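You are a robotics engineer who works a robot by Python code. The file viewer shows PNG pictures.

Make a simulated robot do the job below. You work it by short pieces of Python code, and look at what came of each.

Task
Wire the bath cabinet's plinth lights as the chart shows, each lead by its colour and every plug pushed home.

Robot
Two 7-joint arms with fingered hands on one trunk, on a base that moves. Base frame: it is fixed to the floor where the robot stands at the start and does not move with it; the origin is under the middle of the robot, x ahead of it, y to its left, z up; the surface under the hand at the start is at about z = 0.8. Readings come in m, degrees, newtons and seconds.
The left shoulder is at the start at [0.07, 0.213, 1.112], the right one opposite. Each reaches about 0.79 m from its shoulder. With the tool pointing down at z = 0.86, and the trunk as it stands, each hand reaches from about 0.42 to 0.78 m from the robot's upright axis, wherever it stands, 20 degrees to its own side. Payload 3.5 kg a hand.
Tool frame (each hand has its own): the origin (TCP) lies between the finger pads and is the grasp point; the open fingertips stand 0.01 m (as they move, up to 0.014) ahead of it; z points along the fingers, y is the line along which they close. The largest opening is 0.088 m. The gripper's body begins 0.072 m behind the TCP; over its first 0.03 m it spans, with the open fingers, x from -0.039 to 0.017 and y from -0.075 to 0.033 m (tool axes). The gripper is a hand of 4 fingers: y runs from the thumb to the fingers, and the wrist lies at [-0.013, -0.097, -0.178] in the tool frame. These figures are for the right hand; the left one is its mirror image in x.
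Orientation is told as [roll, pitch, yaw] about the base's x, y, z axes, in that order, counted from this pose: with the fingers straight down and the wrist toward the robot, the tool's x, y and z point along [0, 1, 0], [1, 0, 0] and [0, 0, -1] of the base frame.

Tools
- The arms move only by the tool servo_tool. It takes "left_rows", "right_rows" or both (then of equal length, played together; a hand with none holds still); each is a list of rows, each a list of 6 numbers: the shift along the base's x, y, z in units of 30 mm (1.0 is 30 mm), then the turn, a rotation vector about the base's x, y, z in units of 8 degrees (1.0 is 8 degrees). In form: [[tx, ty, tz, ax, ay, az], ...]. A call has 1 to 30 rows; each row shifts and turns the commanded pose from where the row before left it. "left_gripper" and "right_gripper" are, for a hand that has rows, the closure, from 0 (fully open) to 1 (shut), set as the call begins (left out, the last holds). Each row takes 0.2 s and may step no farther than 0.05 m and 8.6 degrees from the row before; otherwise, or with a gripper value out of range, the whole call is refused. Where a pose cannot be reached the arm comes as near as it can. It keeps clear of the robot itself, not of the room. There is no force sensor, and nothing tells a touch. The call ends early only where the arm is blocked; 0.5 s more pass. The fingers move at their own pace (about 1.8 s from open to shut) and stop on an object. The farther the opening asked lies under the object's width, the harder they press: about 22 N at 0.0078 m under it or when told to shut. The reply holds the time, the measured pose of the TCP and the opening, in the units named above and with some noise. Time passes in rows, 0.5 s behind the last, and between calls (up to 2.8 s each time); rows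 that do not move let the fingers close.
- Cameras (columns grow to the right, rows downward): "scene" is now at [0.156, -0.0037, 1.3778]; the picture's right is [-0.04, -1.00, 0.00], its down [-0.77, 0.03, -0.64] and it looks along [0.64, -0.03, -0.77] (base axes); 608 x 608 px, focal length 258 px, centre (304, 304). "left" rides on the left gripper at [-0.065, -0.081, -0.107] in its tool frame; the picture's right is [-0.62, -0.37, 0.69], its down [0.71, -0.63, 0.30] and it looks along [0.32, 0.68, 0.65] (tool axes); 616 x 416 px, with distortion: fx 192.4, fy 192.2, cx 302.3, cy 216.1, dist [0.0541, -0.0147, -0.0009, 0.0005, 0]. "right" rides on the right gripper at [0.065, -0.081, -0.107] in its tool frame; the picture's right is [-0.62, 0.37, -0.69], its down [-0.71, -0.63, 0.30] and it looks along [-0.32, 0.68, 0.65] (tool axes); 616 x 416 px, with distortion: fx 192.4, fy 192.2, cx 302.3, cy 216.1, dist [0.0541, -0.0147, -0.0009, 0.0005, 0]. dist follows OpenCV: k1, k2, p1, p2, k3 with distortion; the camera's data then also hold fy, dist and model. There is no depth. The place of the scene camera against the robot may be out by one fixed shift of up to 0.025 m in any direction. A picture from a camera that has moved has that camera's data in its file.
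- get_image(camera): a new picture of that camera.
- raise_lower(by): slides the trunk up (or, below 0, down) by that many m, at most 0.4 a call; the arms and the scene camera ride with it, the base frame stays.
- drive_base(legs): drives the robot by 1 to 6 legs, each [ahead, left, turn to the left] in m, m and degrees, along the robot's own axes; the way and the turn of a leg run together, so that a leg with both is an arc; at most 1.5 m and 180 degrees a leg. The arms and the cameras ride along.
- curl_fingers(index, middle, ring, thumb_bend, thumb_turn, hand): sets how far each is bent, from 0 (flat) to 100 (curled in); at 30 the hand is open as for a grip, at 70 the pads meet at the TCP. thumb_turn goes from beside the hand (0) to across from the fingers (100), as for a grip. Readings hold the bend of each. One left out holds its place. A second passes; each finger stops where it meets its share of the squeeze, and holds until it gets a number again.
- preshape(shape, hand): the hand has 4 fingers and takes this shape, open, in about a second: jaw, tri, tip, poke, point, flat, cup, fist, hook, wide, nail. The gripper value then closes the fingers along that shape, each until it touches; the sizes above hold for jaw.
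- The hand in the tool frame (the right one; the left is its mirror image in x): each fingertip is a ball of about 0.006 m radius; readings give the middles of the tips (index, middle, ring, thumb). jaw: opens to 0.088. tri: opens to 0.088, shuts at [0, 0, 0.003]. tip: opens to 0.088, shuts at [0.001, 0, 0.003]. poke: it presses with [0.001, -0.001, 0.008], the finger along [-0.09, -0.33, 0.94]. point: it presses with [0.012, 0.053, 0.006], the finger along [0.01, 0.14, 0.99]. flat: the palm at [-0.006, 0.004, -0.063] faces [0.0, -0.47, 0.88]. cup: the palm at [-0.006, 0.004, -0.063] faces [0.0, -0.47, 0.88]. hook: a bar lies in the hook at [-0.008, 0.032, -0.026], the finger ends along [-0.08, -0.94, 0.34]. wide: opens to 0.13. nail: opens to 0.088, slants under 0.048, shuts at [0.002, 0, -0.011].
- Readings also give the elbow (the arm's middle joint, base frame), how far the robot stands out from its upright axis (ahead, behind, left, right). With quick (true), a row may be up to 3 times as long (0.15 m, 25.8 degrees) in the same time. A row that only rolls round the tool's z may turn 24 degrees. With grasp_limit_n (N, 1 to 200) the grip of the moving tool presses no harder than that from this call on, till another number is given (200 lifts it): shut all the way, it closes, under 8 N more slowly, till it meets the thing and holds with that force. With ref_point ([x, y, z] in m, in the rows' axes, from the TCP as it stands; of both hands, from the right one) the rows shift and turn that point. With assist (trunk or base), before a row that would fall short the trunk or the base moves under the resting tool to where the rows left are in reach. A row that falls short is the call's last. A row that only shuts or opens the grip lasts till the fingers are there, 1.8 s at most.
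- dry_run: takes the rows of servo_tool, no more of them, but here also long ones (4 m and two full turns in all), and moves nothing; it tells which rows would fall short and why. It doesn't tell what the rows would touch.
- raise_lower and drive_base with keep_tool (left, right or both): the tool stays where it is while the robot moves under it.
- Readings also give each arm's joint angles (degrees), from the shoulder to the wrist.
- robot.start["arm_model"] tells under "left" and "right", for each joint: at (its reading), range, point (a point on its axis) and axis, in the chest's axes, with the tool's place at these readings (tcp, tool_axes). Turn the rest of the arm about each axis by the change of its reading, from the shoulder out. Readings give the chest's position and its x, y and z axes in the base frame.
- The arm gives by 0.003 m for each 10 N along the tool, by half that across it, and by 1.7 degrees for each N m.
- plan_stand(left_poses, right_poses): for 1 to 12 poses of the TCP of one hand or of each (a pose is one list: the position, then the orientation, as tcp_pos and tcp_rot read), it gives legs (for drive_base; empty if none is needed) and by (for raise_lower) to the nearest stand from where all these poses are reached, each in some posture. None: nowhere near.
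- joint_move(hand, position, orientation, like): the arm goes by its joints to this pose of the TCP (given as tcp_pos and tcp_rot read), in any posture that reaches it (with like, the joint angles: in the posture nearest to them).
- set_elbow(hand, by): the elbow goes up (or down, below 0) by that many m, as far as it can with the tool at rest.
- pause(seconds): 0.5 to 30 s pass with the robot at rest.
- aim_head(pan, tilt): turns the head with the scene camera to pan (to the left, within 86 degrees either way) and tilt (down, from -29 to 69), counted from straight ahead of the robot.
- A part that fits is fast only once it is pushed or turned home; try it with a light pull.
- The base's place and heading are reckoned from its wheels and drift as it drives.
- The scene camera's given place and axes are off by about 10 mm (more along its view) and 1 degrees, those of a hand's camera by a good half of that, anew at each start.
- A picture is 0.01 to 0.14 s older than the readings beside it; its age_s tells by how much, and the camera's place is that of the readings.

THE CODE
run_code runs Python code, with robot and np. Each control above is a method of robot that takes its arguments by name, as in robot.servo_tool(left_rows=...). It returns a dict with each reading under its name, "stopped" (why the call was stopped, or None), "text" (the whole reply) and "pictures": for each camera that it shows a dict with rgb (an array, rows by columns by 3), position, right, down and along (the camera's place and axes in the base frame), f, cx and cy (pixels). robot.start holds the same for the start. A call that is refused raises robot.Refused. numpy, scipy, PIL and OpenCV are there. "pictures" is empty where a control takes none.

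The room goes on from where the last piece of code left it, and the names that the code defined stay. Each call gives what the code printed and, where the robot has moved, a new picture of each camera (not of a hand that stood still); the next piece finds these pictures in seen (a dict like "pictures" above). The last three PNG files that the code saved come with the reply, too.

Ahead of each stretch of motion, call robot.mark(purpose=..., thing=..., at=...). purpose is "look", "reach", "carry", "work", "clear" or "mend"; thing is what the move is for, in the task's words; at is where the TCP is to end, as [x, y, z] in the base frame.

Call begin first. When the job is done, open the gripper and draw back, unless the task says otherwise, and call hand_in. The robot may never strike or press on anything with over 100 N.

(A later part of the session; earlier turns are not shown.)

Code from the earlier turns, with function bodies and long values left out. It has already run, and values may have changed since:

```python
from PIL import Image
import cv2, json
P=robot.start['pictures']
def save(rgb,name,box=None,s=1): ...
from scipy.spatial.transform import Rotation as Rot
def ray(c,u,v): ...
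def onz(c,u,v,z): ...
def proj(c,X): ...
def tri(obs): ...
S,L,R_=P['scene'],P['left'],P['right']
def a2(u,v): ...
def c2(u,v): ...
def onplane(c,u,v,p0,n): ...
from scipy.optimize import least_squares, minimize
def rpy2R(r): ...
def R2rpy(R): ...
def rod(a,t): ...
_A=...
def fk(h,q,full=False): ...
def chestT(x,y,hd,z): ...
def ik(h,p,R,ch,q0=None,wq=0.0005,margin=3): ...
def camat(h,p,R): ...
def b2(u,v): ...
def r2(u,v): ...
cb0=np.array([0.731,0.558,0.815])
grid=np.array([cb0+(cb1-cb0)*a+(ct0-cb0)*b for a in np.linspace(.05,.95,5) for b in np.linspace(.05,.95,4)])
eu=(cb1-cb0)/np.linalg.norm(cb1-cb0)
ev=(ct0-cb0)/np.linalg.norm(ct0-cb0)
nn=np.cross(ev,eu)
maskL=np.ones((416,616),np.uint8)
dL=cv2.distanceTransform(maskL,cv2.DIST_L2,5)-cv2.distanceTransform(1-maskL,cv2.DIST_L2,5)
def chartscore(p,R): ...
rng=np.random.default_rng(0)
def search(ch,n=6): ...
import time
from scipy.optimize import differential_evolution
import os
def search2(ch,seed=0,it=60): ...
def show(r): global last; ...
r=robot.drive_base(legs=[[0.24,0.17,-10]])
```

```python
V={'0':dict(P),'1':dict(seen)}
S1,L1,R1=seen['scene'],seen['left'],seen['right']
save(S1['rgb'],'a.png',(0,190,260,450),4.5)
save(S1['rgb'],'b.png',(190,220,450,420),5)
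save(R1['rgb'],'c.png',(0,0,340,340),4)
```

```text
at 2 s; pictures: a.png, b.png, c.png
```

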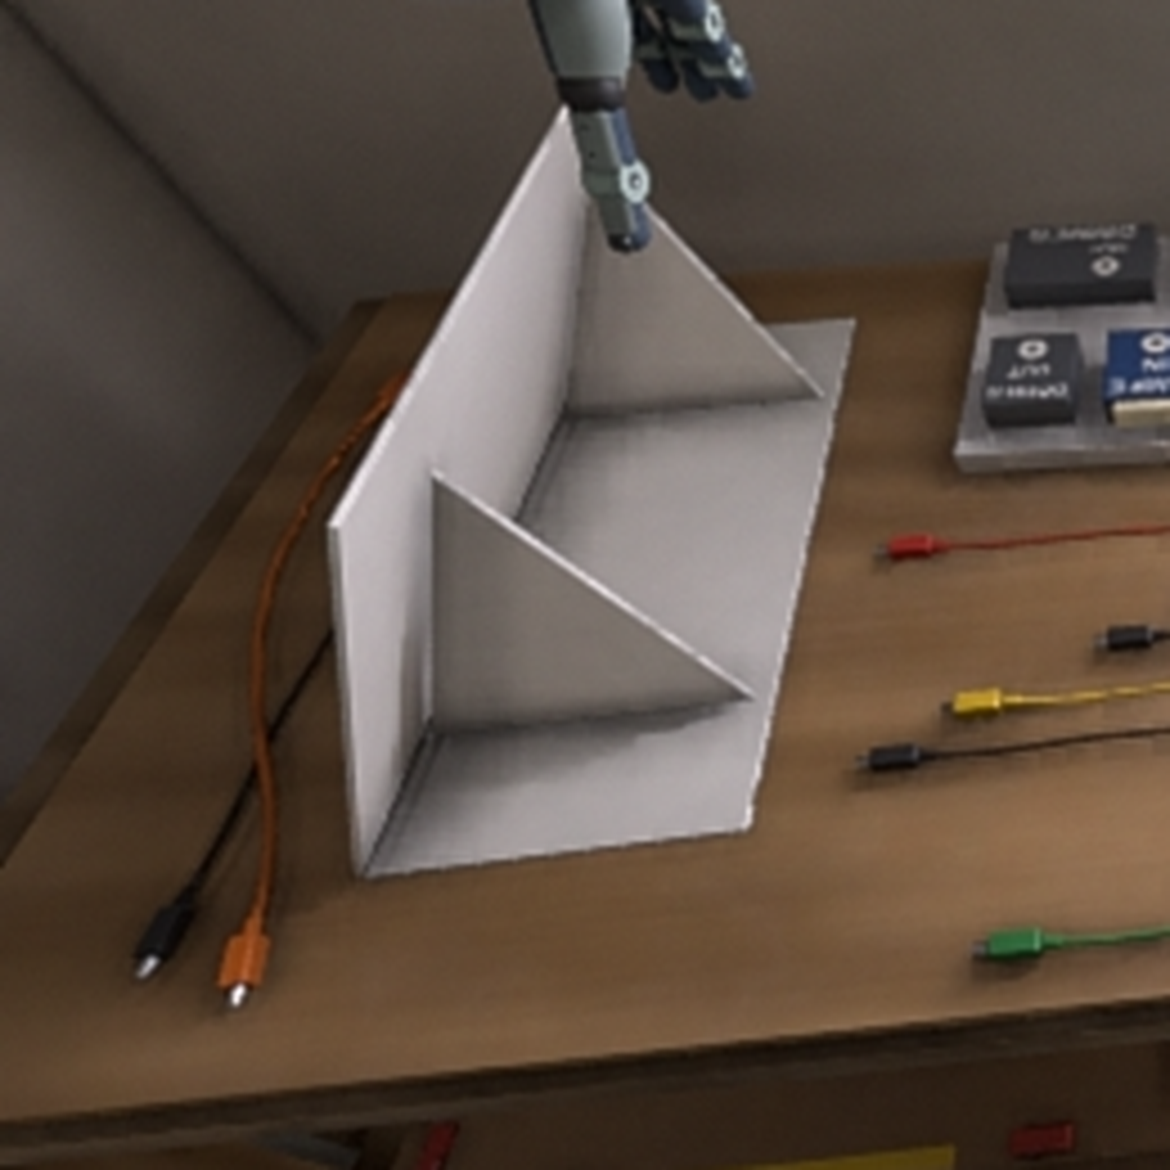

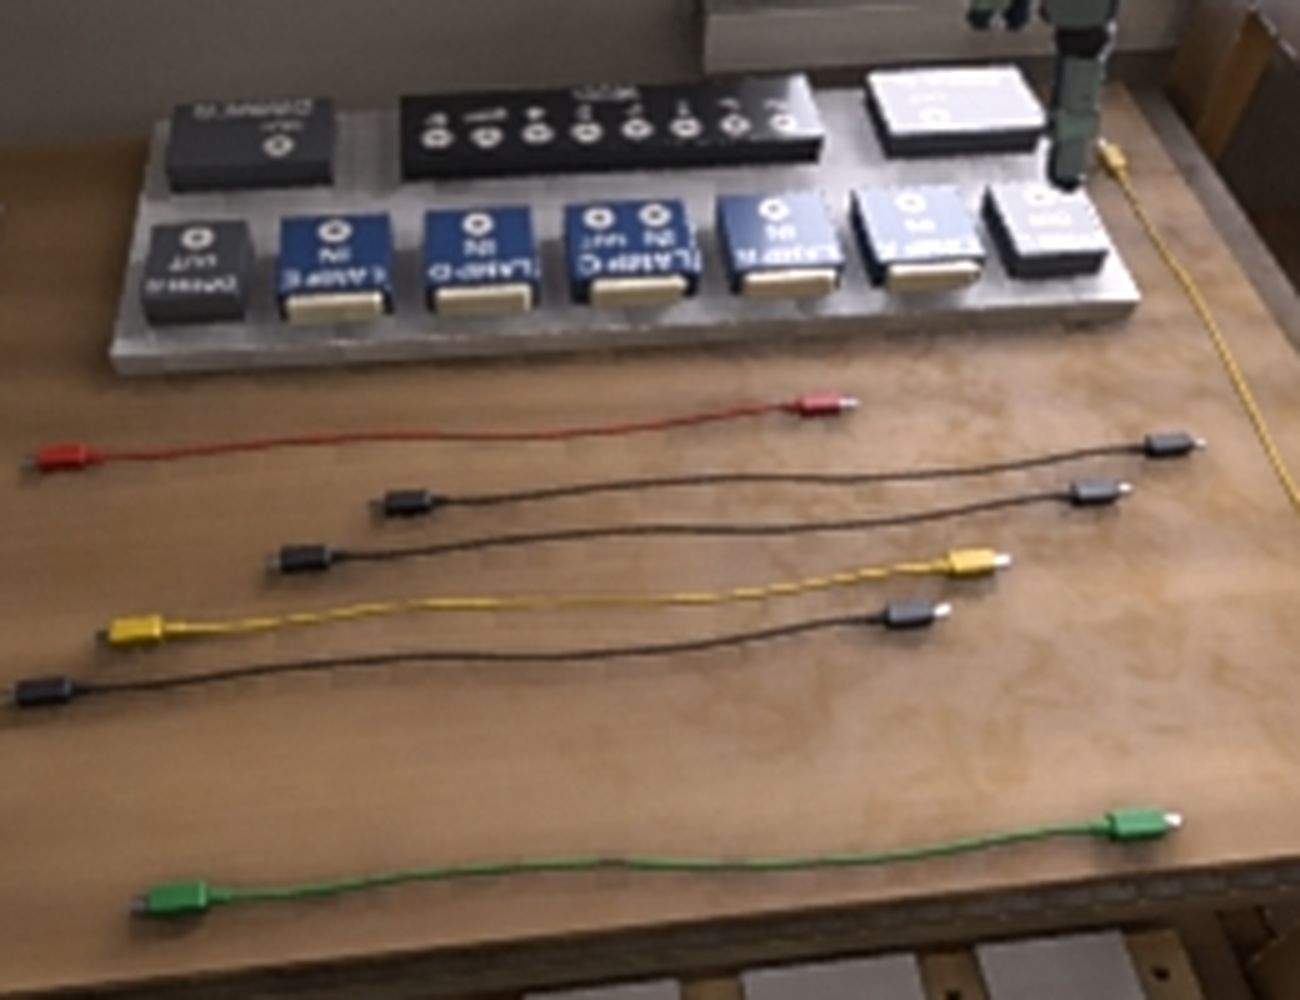

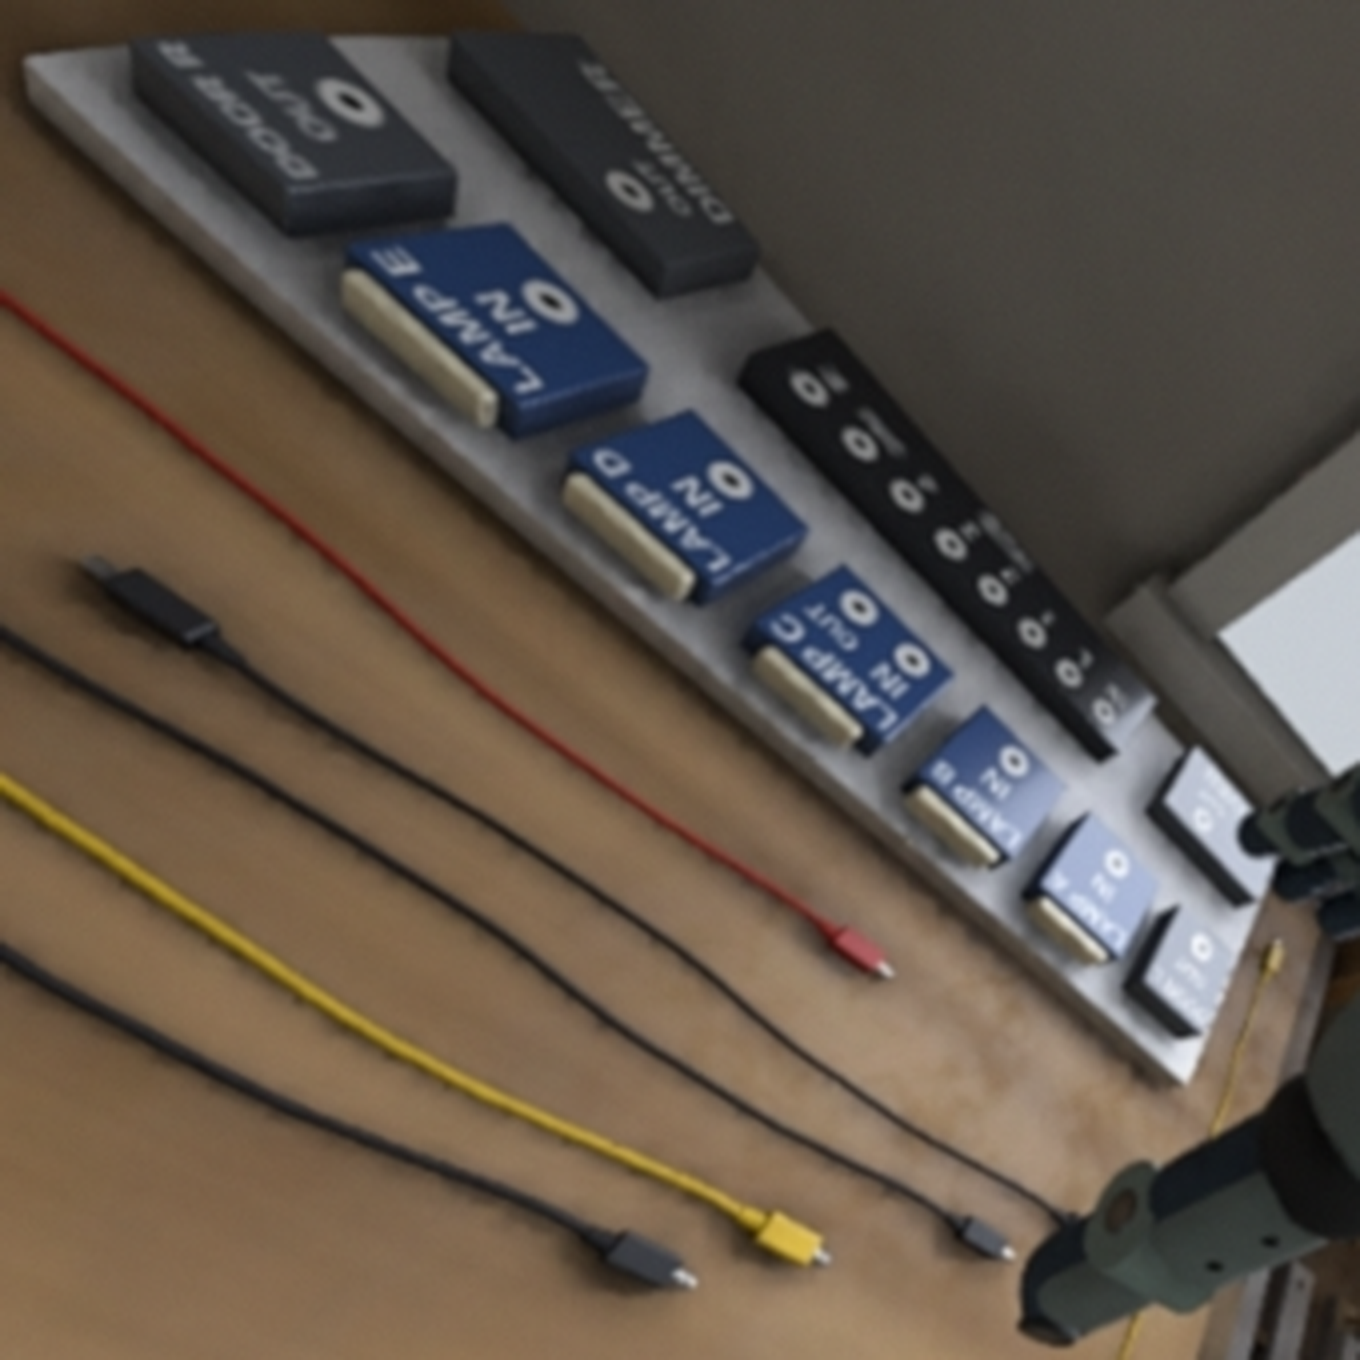

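```python
def a3(u,v): return ((u+.5)/4.5-.5,190+(v+.5)/4.5-.5)
print('near top',tri([(S,*a2(190,272)),(S1,*a3(333,525))]))
print('far top',tri([(S,*a2(405,48)),(S1,*a3(563,105)),(L,*c2(66,457))]))
print('near bottom',tri([(S,*a2(188,540)),(S1,*a3(360,877))]))
print('near r',tri([(S,*a2(400,545)),(S1,*a3(750,828)),(L1,440,373),(L,*c2(379,769))]))
print('far r',tri([(S,*a2(521,294)),(S1,*a3(855,319)),(L1,314,225),(L,*c2(259,534))]))
print('inner far',tri([(S,*a2(345,328)),(S1,*a3(567,415))]))
```

```text
near top (array([0.7435, 0.4259, 1.0528]), [array([0.3, 0. ]), array([-0.5,  0.1])])
far top (array([0.7912, 0.2755, 1.1736]), [array([-12.3,  -1.1]), array([16.1, -0.4]), array([ 1. , -2.4])])
near bottom (array([0.7551, 0.5824, 0.7864]), [array([-0.2,  0. ]), array([ 0.2, -0. ])])
near r (array([0.7174, 0.3761, 0.8166]), [array([-2.5, -1.4]), array([-2.3,  2.9]), array([-0.2, -4.6]), array([ 1.8, -1.3])])
far r (array([1.1562, 0.3611, 0.7941]), [array([-1. , -1.3]), array([-1.8, -0.8]), array([ 0.5, -1.4]), array([2.2, 0.9])])
inner far (array([1.1025, 0.5546, 0.781 ]), [array([-0.4,  0. ]), array([ 0.4, -0.1])])
at 2 s; pictures: none, as the robot has not moved
```

```python
def chest(r=None):
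    r=r or last
    return np.array(r['chest position']),Rot.from_matrix(np.array(r['chest axes']).T).as_matrix()
def pose(h,r=None):
    r=r or last
    return np.array(r[h+'_tcp_pos'],float),rpy2R(r[h+'_tcp_rot'])
def fkw(h,q,ch):
    a,B,js,_=fk(h,q,True);return ch[1]@a+ch[0],ch[1]@B,js@ch[1].T+ch[0]
def rows_from(poses):
    rows=[]
    for (p0,Ra),(p1,Rb) in zip(poses[:-1],poses[1:]):
        rows.append(list(np.r_[(p1-p0)/0.03,np.degrees(Rot.from_matrix(Rb@Ra.T).as_rotvec())/8]))
    return [[float(x) for x in r] for r in rows]
def resample(poses,dp=0.04,da=8.0,ease=True):
    # dense list of poses -> evenly timed poses
    s=[0]
    for (p0,Ra),(p1,Rb) in zip(poses[:-1],poses[1:]):
        s.append(s[-1]+max(np.linalg.norm(p1-p0)/dp,np.degrees(Rot.from_matrix(Rb@Ra.T).magnitude())/da,1e-9))
    s=np.array(s);n=max(1,int(np.ceil(s[-1]+(1.0 if ease and s[-1]>2 else 0)-1e-6)))
    w=np.ones(n)
    if ease and s[-1]>2: w[0]=w[-1]=0.5
    ts=np.r_[0,np.cumsum(w)]/w.sum()*s[-1]
    out=[]
    for t in ts:
        i=min(np.searchsorted(s,t,side='right')-1,len(s)-2);u=(t-s[i])/(s[i+1]-s[i])
        (p0,Ra),(p1,Rb)=poses[i],poses[i+1]
        out.append((p0+(p1-p0)*u,Rot.from_rotvec(Rot.from_matrix(Rb@Ra.T).as_rotvec()*u).as_matrix()@Ra))
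    return out
cb0=np.array([0.74,0.57,0.81]);cb1=np.array([1.135,0.54,0.81]);ct0=np.array([0.73,0.425,1.055])
grid=np.array([cb0+(cb1-cb0)*a+(ct0-cb0)*b for a in np.linspace(.03,.97,5) for b in np.linspace(.03,.97,4)])
ch=chest()
print(fkw('left',last['left_joint angles'],ch)[0],last['left_tcp_pos'])
res=[search2(ch,sd,90) for sd in range(5)]
for k in res: print(round(k[0],3),k[1].round(3),k[2].round(0),k[3].round(0),camat('left',k[1],rpy2R(k[2]))['position'])
```

```text
[0.7971 0.2798 1.157 ] [0.7992, 0.2796, 1.1547]
1.094 [0.847 0.515 1.128] [  41.   16. -143.] [ 135.   47.   15.   35.  -11. -108. -163.] [0.8294 0.6504 1.1884]
1.096 [0.756 0.555 1.071] [  93.   69. -145.] [163.  66.   3.  60.  76. -84.  39.] [0.7732 0.6942 1.1217]
1.091 [0.842 0.518 1.123] [  42.   17. -143.] [ 139.   49.   12.   40.  -13. -105. -163.] [0.8249 0.6536 1.1833]
1.083 [0.768 0.586 1.016] [  63.   49. -153.] [163.  64.  -4.  63.  59. -77.  80.] [0.7645 0.7246 1.072 ]
1.096 [0.754 0.555 1.071] [  94.   69. -145.] [163.  66.   3.  60.  77. -84.  38.] [0.7714 0.6943 1.1217]
at 2 s; pictures: none, as the robot has not moved
```

```python
def handpts(h,p,R):
    pts=np.array([[0.005,.056,.008],[-.03,.056,.006],[0,-.057,.008],[.02,.03,-.07],[-.039,.03,-.07],[-.039,-.075,-.1],[.017,-.075,-.1],[.085,-.081,-.107],[.065,-.105,-.107],[.065,-.06,-.1],[-.013,-.097,-.178]])
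    if h=='left': pts=pts*[-1,1,1]
    return p+pts@R.T
def chartdist(X):
    e1=cb1-cb0;e2=ct0-cb0
    A=np.stack([e1,e2],1);ab=np.clip(np.linalg.lstsq(A,(X-cb0).T,rcond=None)[0],0,1)
    return np.linalg.norm(X-cb0-(A@ab).T,axis=1)
qa=np.array(last['left_joint angles']);qb=np.array([162,65,4,60,74,-83,37.])
path=[fkw('left',qa+(qb-qa)*t,ch)[:2] for t in np.linspace(0,1,41)]
p0,Rr0=pose('left');off=p0-path[0][0]
path=[(p+off,R) for p,R in path];path[0]=(p0,Rr0)
print(chartscore(*path[-1]))
ps=resample(path)
for p,R in ps: print(p.round(3),R2rpy(R).round(0),chartdist(handpts('left',p,R)).min().round(3),handpts('left',p,R)[:,1].max().round(3))
print(fkw('left',qb,ch)[2])
rows=rows_from(ps);print(robot.dry_run(left_rows=rows)['text'])
```

```text
0.9495057515942867
[0.799 0.28  1.155] [  0.   0. -10.] 0.149 0.331
[0.8   0.288 1.153] [-2.  1. -7.] 0.138 0.339
[0.8   0.303 1.151] [-7.  4. -2.] 0.118 0.356
[0.8   0.319 1.148] [-11.   8.   3.] 0.098 0.373
[0.799 0.334 1.144] [-15.  12.   8.] 0.08 0.395
[0.798 0.348 1.141] [-19.  16.  13.] 0.064 0.416
[0.797 0.362 1.138] [-22.  20.  17.] 0.05 0.436
[0.796 0.376 1.134] [-25.  25.  22.] 0.039 0.454
[0.794 0.389 1.131] [-28.  30.  26.] 0.032 0.472
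[0.792 0.402 1.127] [-31.  35.  30.] 0.031 0.493
[0.79  0.415 1.124] [-33.  41.  34.] 0.032 0.515
[0.788 0.428 1.12 ] [-35.  46.  38.] 0.034 0.537
[0.786 0.441 1.116] [-36.  52.  43.] 0.04 0.558
[0.784 0.454 1.112] [-36.  58.  48.] 0.045 0.579
[0.782 0.467 1.108] [-36.  64.  53.] 0.048 0.599
[0.779 0.479 1.103] [-34.  69.  60.] 0.051 0.618
[0.777 0.492 1.099] [-28.  75.  71.] 0.054 0.638
[0.774 0.505 1.094] [-13.  80.  91.] 0.058 0.656
[0.771 0.518 1.088] [ 25.  83. 133.] 0.061 0.674
[0.768 0.532 1.083] [  68.   81. -179.] 0.065 0.691
[0.765 0.545 1.077] [  86.   76. -156.] 0.07 0.707
[0.763 0.552 1.074] [  91.   73. -150.] 0.072 0.715
[[0.3476 0.2765 1.1117]
 [0.3591 0.343  1.1116]
 [0.3843 0.4201 1.1471]
 [0.4704 0.5943 1.2229]
 [0.6775 0.6781 1.2333]
 [0.687  0.7148 1.1716]
 [0.7004 0.6717 1.1401]]
every row is in reach
left fingertips at the last pose, as now bent (base frame): [[0.753, 0.545, 1.028], [0.742, 0.537, 1.031], [0.729, 0.533, 1.035], [0.774, 0.558, 1.124]]
at 2 s; pictures: scene
```

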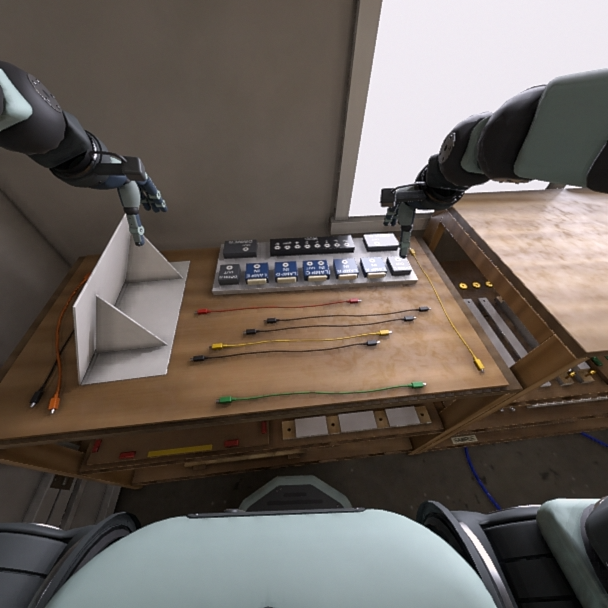

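```python
path2=[(p+np.array([0,0,0.035*np.sin(np.pi*t)]),R) for (p,R),t in zip(path,np.linspace(0,1,41))]
ps=resample(path2,da=8.4);rows=rows_from(ps)
robot.mark(purpose='look',thing='chart',at=[float(x) for x in ps[-1][0]])
r=robot.servo_tool(left_rows=rows);show(r)
print(r['pictures'].keys())
g=robot.get_image(camera='left')['pictures']['left']
save(g['rgb'],'a.png',None,2.5)
```

```text
stopped: None
  time 7.5
  left_tcp_pos [0.7618, 0.5497, 1.0737]
  left_tcp_rot [90.7, 72.8, -149.5]
  left_width 0.0875
  left_joint angles [161.6, 65.5, 5.8, 60.0, 76.2, -81.8, 35.9]
  right_tcp_pos [0.7331, -0.1442, 1.1185]
  right_tcp_rot [0.0, 0.1, -9.7]
  right_width 0.0875
  right_joint angles [169.6, 10.5, 11.2, 106.0, 17.2, -26.5, -7.9]
  robot x, y, heading [0.2541, 0.1458, -9.8]
  chest position [0.255, 0.1458, 1.1119]
  stands out [0.587, 0.265, 0.693, 0.317]
dict_keys([])
at 8 s; pictures: scene, left, a.png
```

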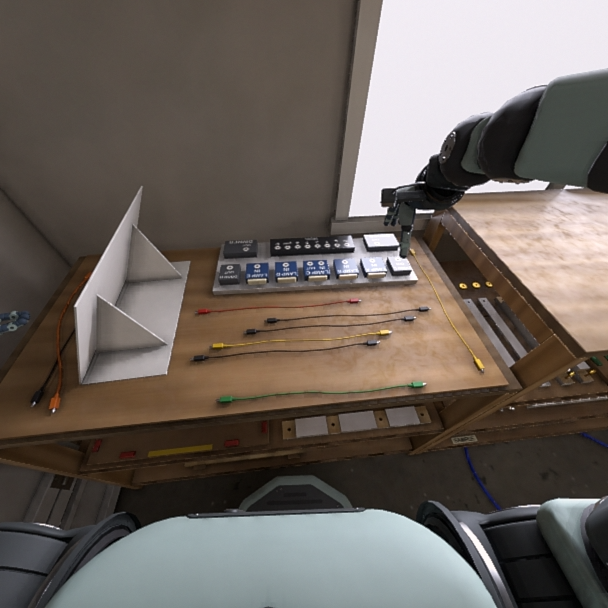

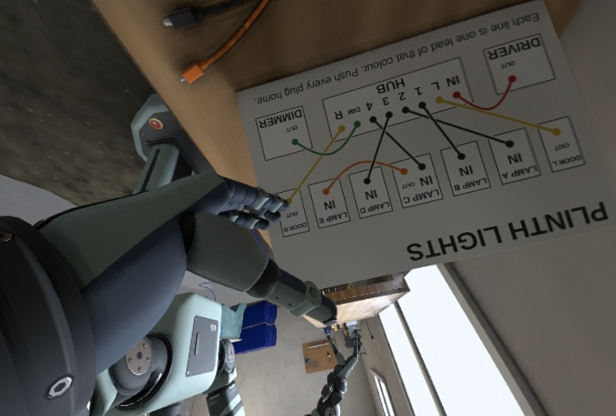

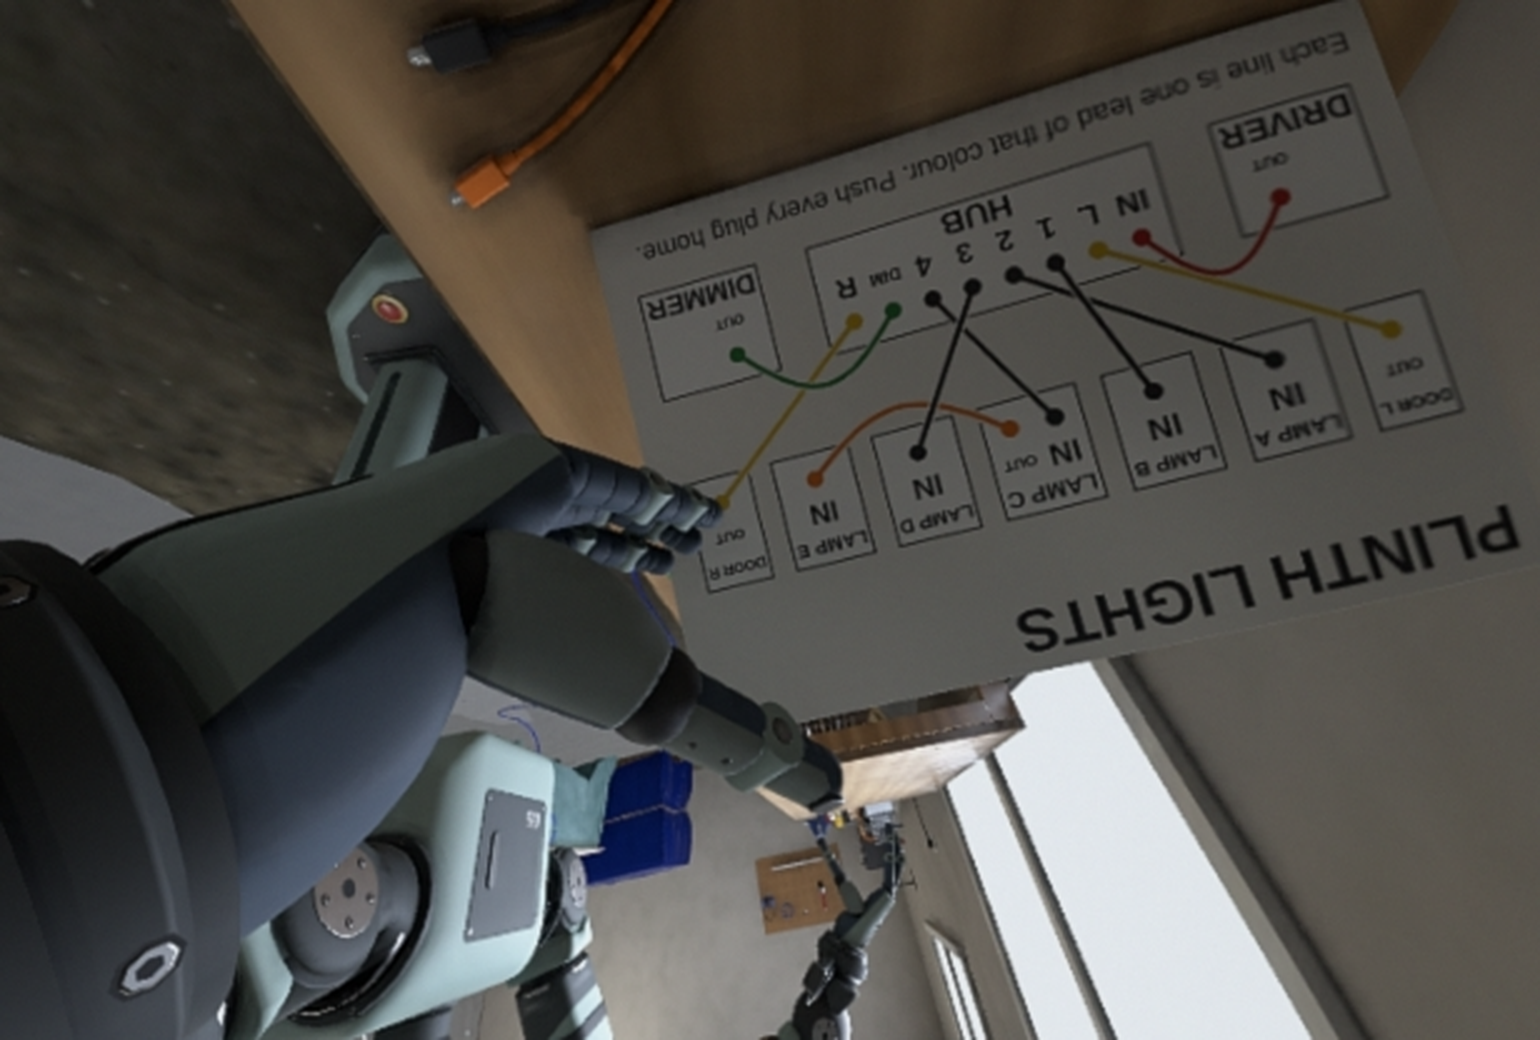

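```python
def grab(cam,n=4):
    gs=[robot.get_image(camera=cam)['pictures'][cam] for i in range(n)]
    g=dict(gs[0]);g['rgb']=np.mean([x['rgb'].astype(float) for x in gs],0)
    for k in ('position','right','down','along'): g[k]=np.mean([x[k] for x in gs],0)
    g['sd']=np.std([x['position'] for x in gs],0)
    return g
L2=grab('left',6);S2=grab('scene',6);R2=grab('right',6);print(L2['sd'],S2['sd'],R2['sd'])
V['2']=dict(left=L2,scene=S2,right=R2,r=last)
def sv(c,name,box=None,s=1,gain=1.0,gamma=1.0,rot=False):
    a=np.clip((np.asarray(c['rgb'],float)/255*gain),0,1)**gamma*255
    im=Image.fromarray(a.astype(np.uint8))
    if box: im=im.crop(box)
    im=im.resize((int(im.width*s),int(im.height*s)),Image.BICUBIC)
    if rot: im=im.rotate(180)
    im.save(name)
sv(L2,'a.png',(240,0,616,270),3.5,1.8,1,True)
sv(L2,'b.png',(150,0,280,100),9,1.3,0.8)
print(robot.get_image(camera='left')['text'])
```

```text
[0. 0. 0.] [0. 0. 0.] [0. 0. 0.]
taken
at 8 s; pictures: a.png, b.png
```

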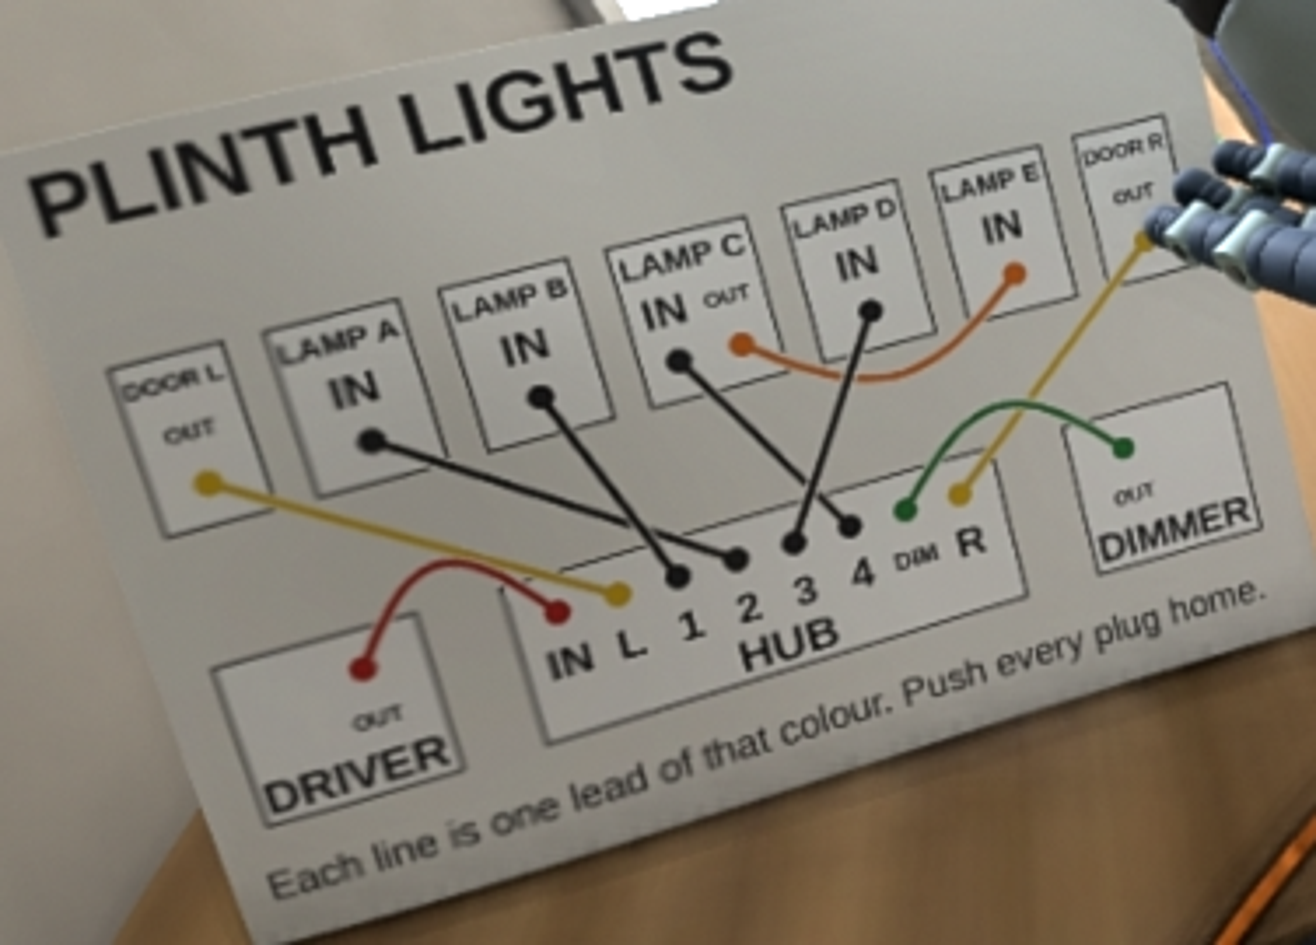

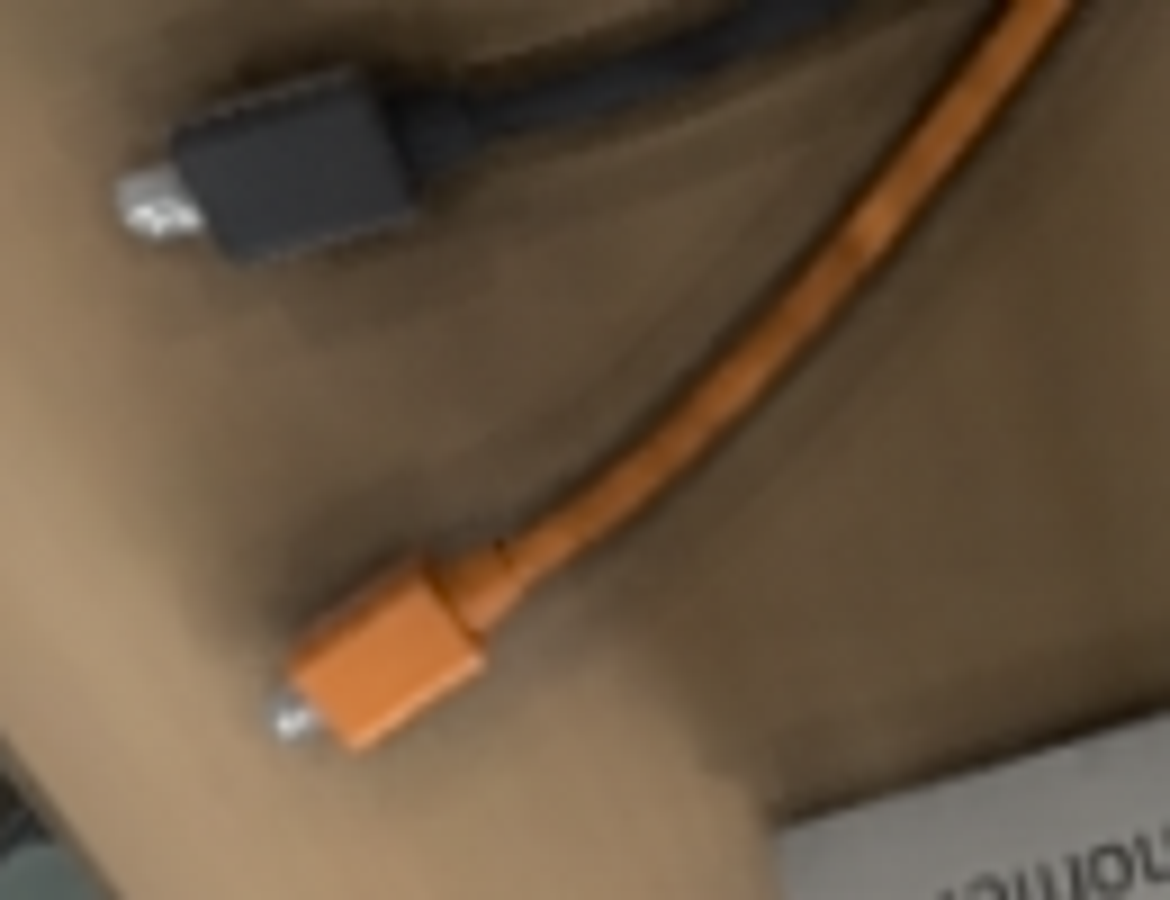

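```python
g1=robot.get_image(camera='left')['pictures']['left']['rgb'].astype(int);g2=robot.get_image(camera='left')['pictures']['left']['rgb'].astype(int);print(np.abs(g1-g2).mean())
def cv_(box,s): return lambda u,v:(box[0]+(u+.5)/s-.5,box[1]+(v+.5)/s-.5)
f=cv_((150,0),9)
print('orange ctr',tri([(L2,*f(385,660)),(S2,*a3(245,958))]))
print('black ctr',tri([(L2,*f(292,168)),(S2,*a3(166,928))]))
print('stand corner',tri([(L2,*f(775,830)),(S2,*a3(360,877))]))
for n,cs in dict(o=[(296,680),(355,750),(487,660),(425,580)],b=[(175,135),(235,265),(415,205),(355,72)]).items():
    X=np.array([onz(L2,*f(*c),0.82) for c in cs]);print(n,X,np.linalg.norm(X-np.roll(X,-1,0),axis=1))
print(onz(L2,*f(272,728),0.815),onz(L2,*f(115,212),0.815))
print('chart corners',onz(L2,236,92,0.812),onz(L2,542,1,0.812))
sv(S2,'a.png',(10,250,130,430),7,1.5,0.9)
```

```text
6.721978542291042
orange ctr (array([0.6873, 0.6001, 0.8289]), [array([13.3,  4.3]), array([-7.6,  6. ])])
black ctr (array([0.7106, 0.642 , 0.8298]), [array([16.2,  7. ]), array([-8. ,  5.7])])
stand corner (array([0.7224, 0.5636, 0.8215]), [array([10. ,  3.1]), array([-5.4,  5.5])])
o [[0.6596 0.6078 0.82  ]
 [0.6609 0.5984 0.82  ]
 [0.6852 0.6022 0.82  ]
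 [0.6836 0.6123 0.82  ]] [0.0095 0.0246 0.0102 0.0244]
b [[0.6858 0.6555 0.82  ]
 [0.6838 0.6446 0.82  ]
 [0.7072 0.6432 0.82  ]
 [0.7083 0.6542 0.82  ]] [0.011  0.0235 0.0111 0.0226]
[0.6502 0.6027 0.815 ] [0.6727 0.6516 0.815 ]
chart corners [0.7096 0.5676 0.812 ] [1.1306 0.533  0.812 ]
at 8 s; pictures: a.png
```

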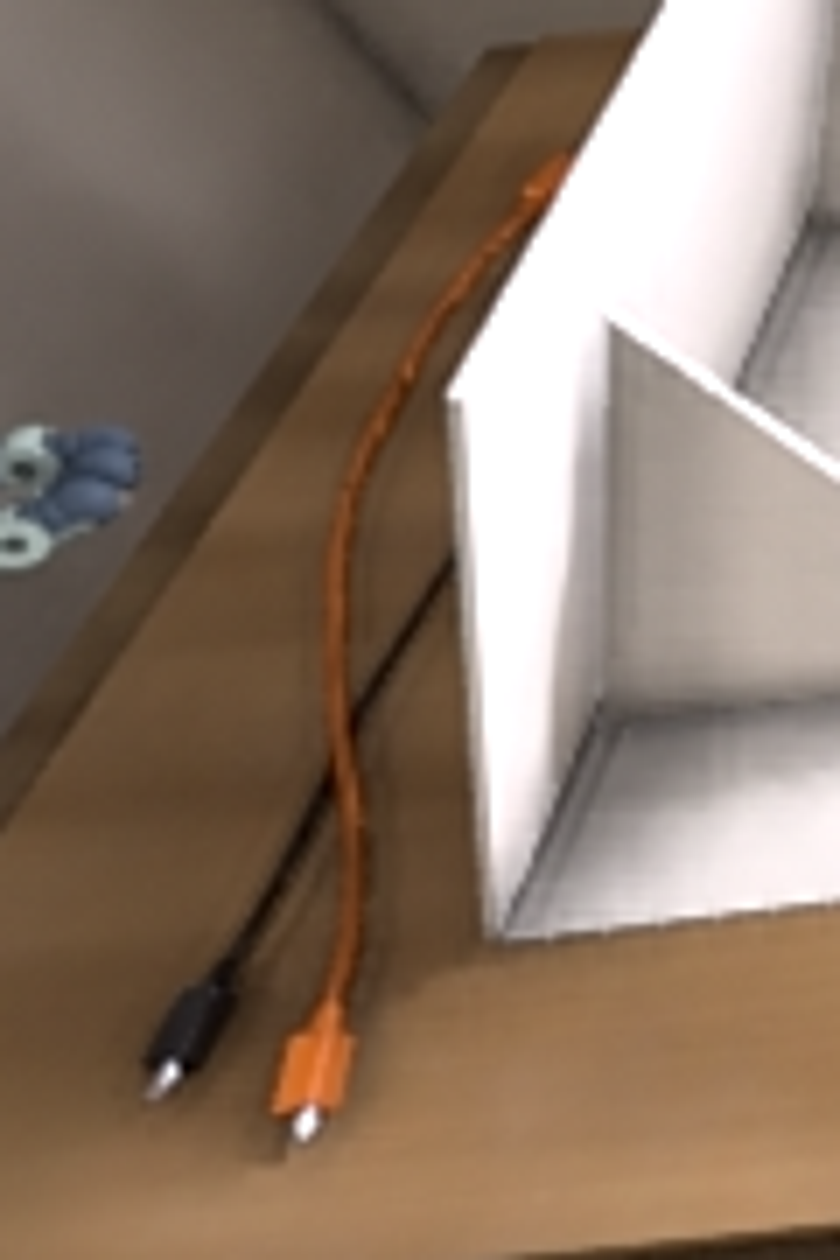

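```python
sv(L1,'a.png',(310,0,616,300),4,1.2,0.9)
sv(S2,'b.png',(370,180,450,270),10,1.8,0.8)
sv(R2,'c.png',(240,170,400,350),6,2,0.8)
```

```text
at 8 s; pictures: a.png, b.png, c.png
```

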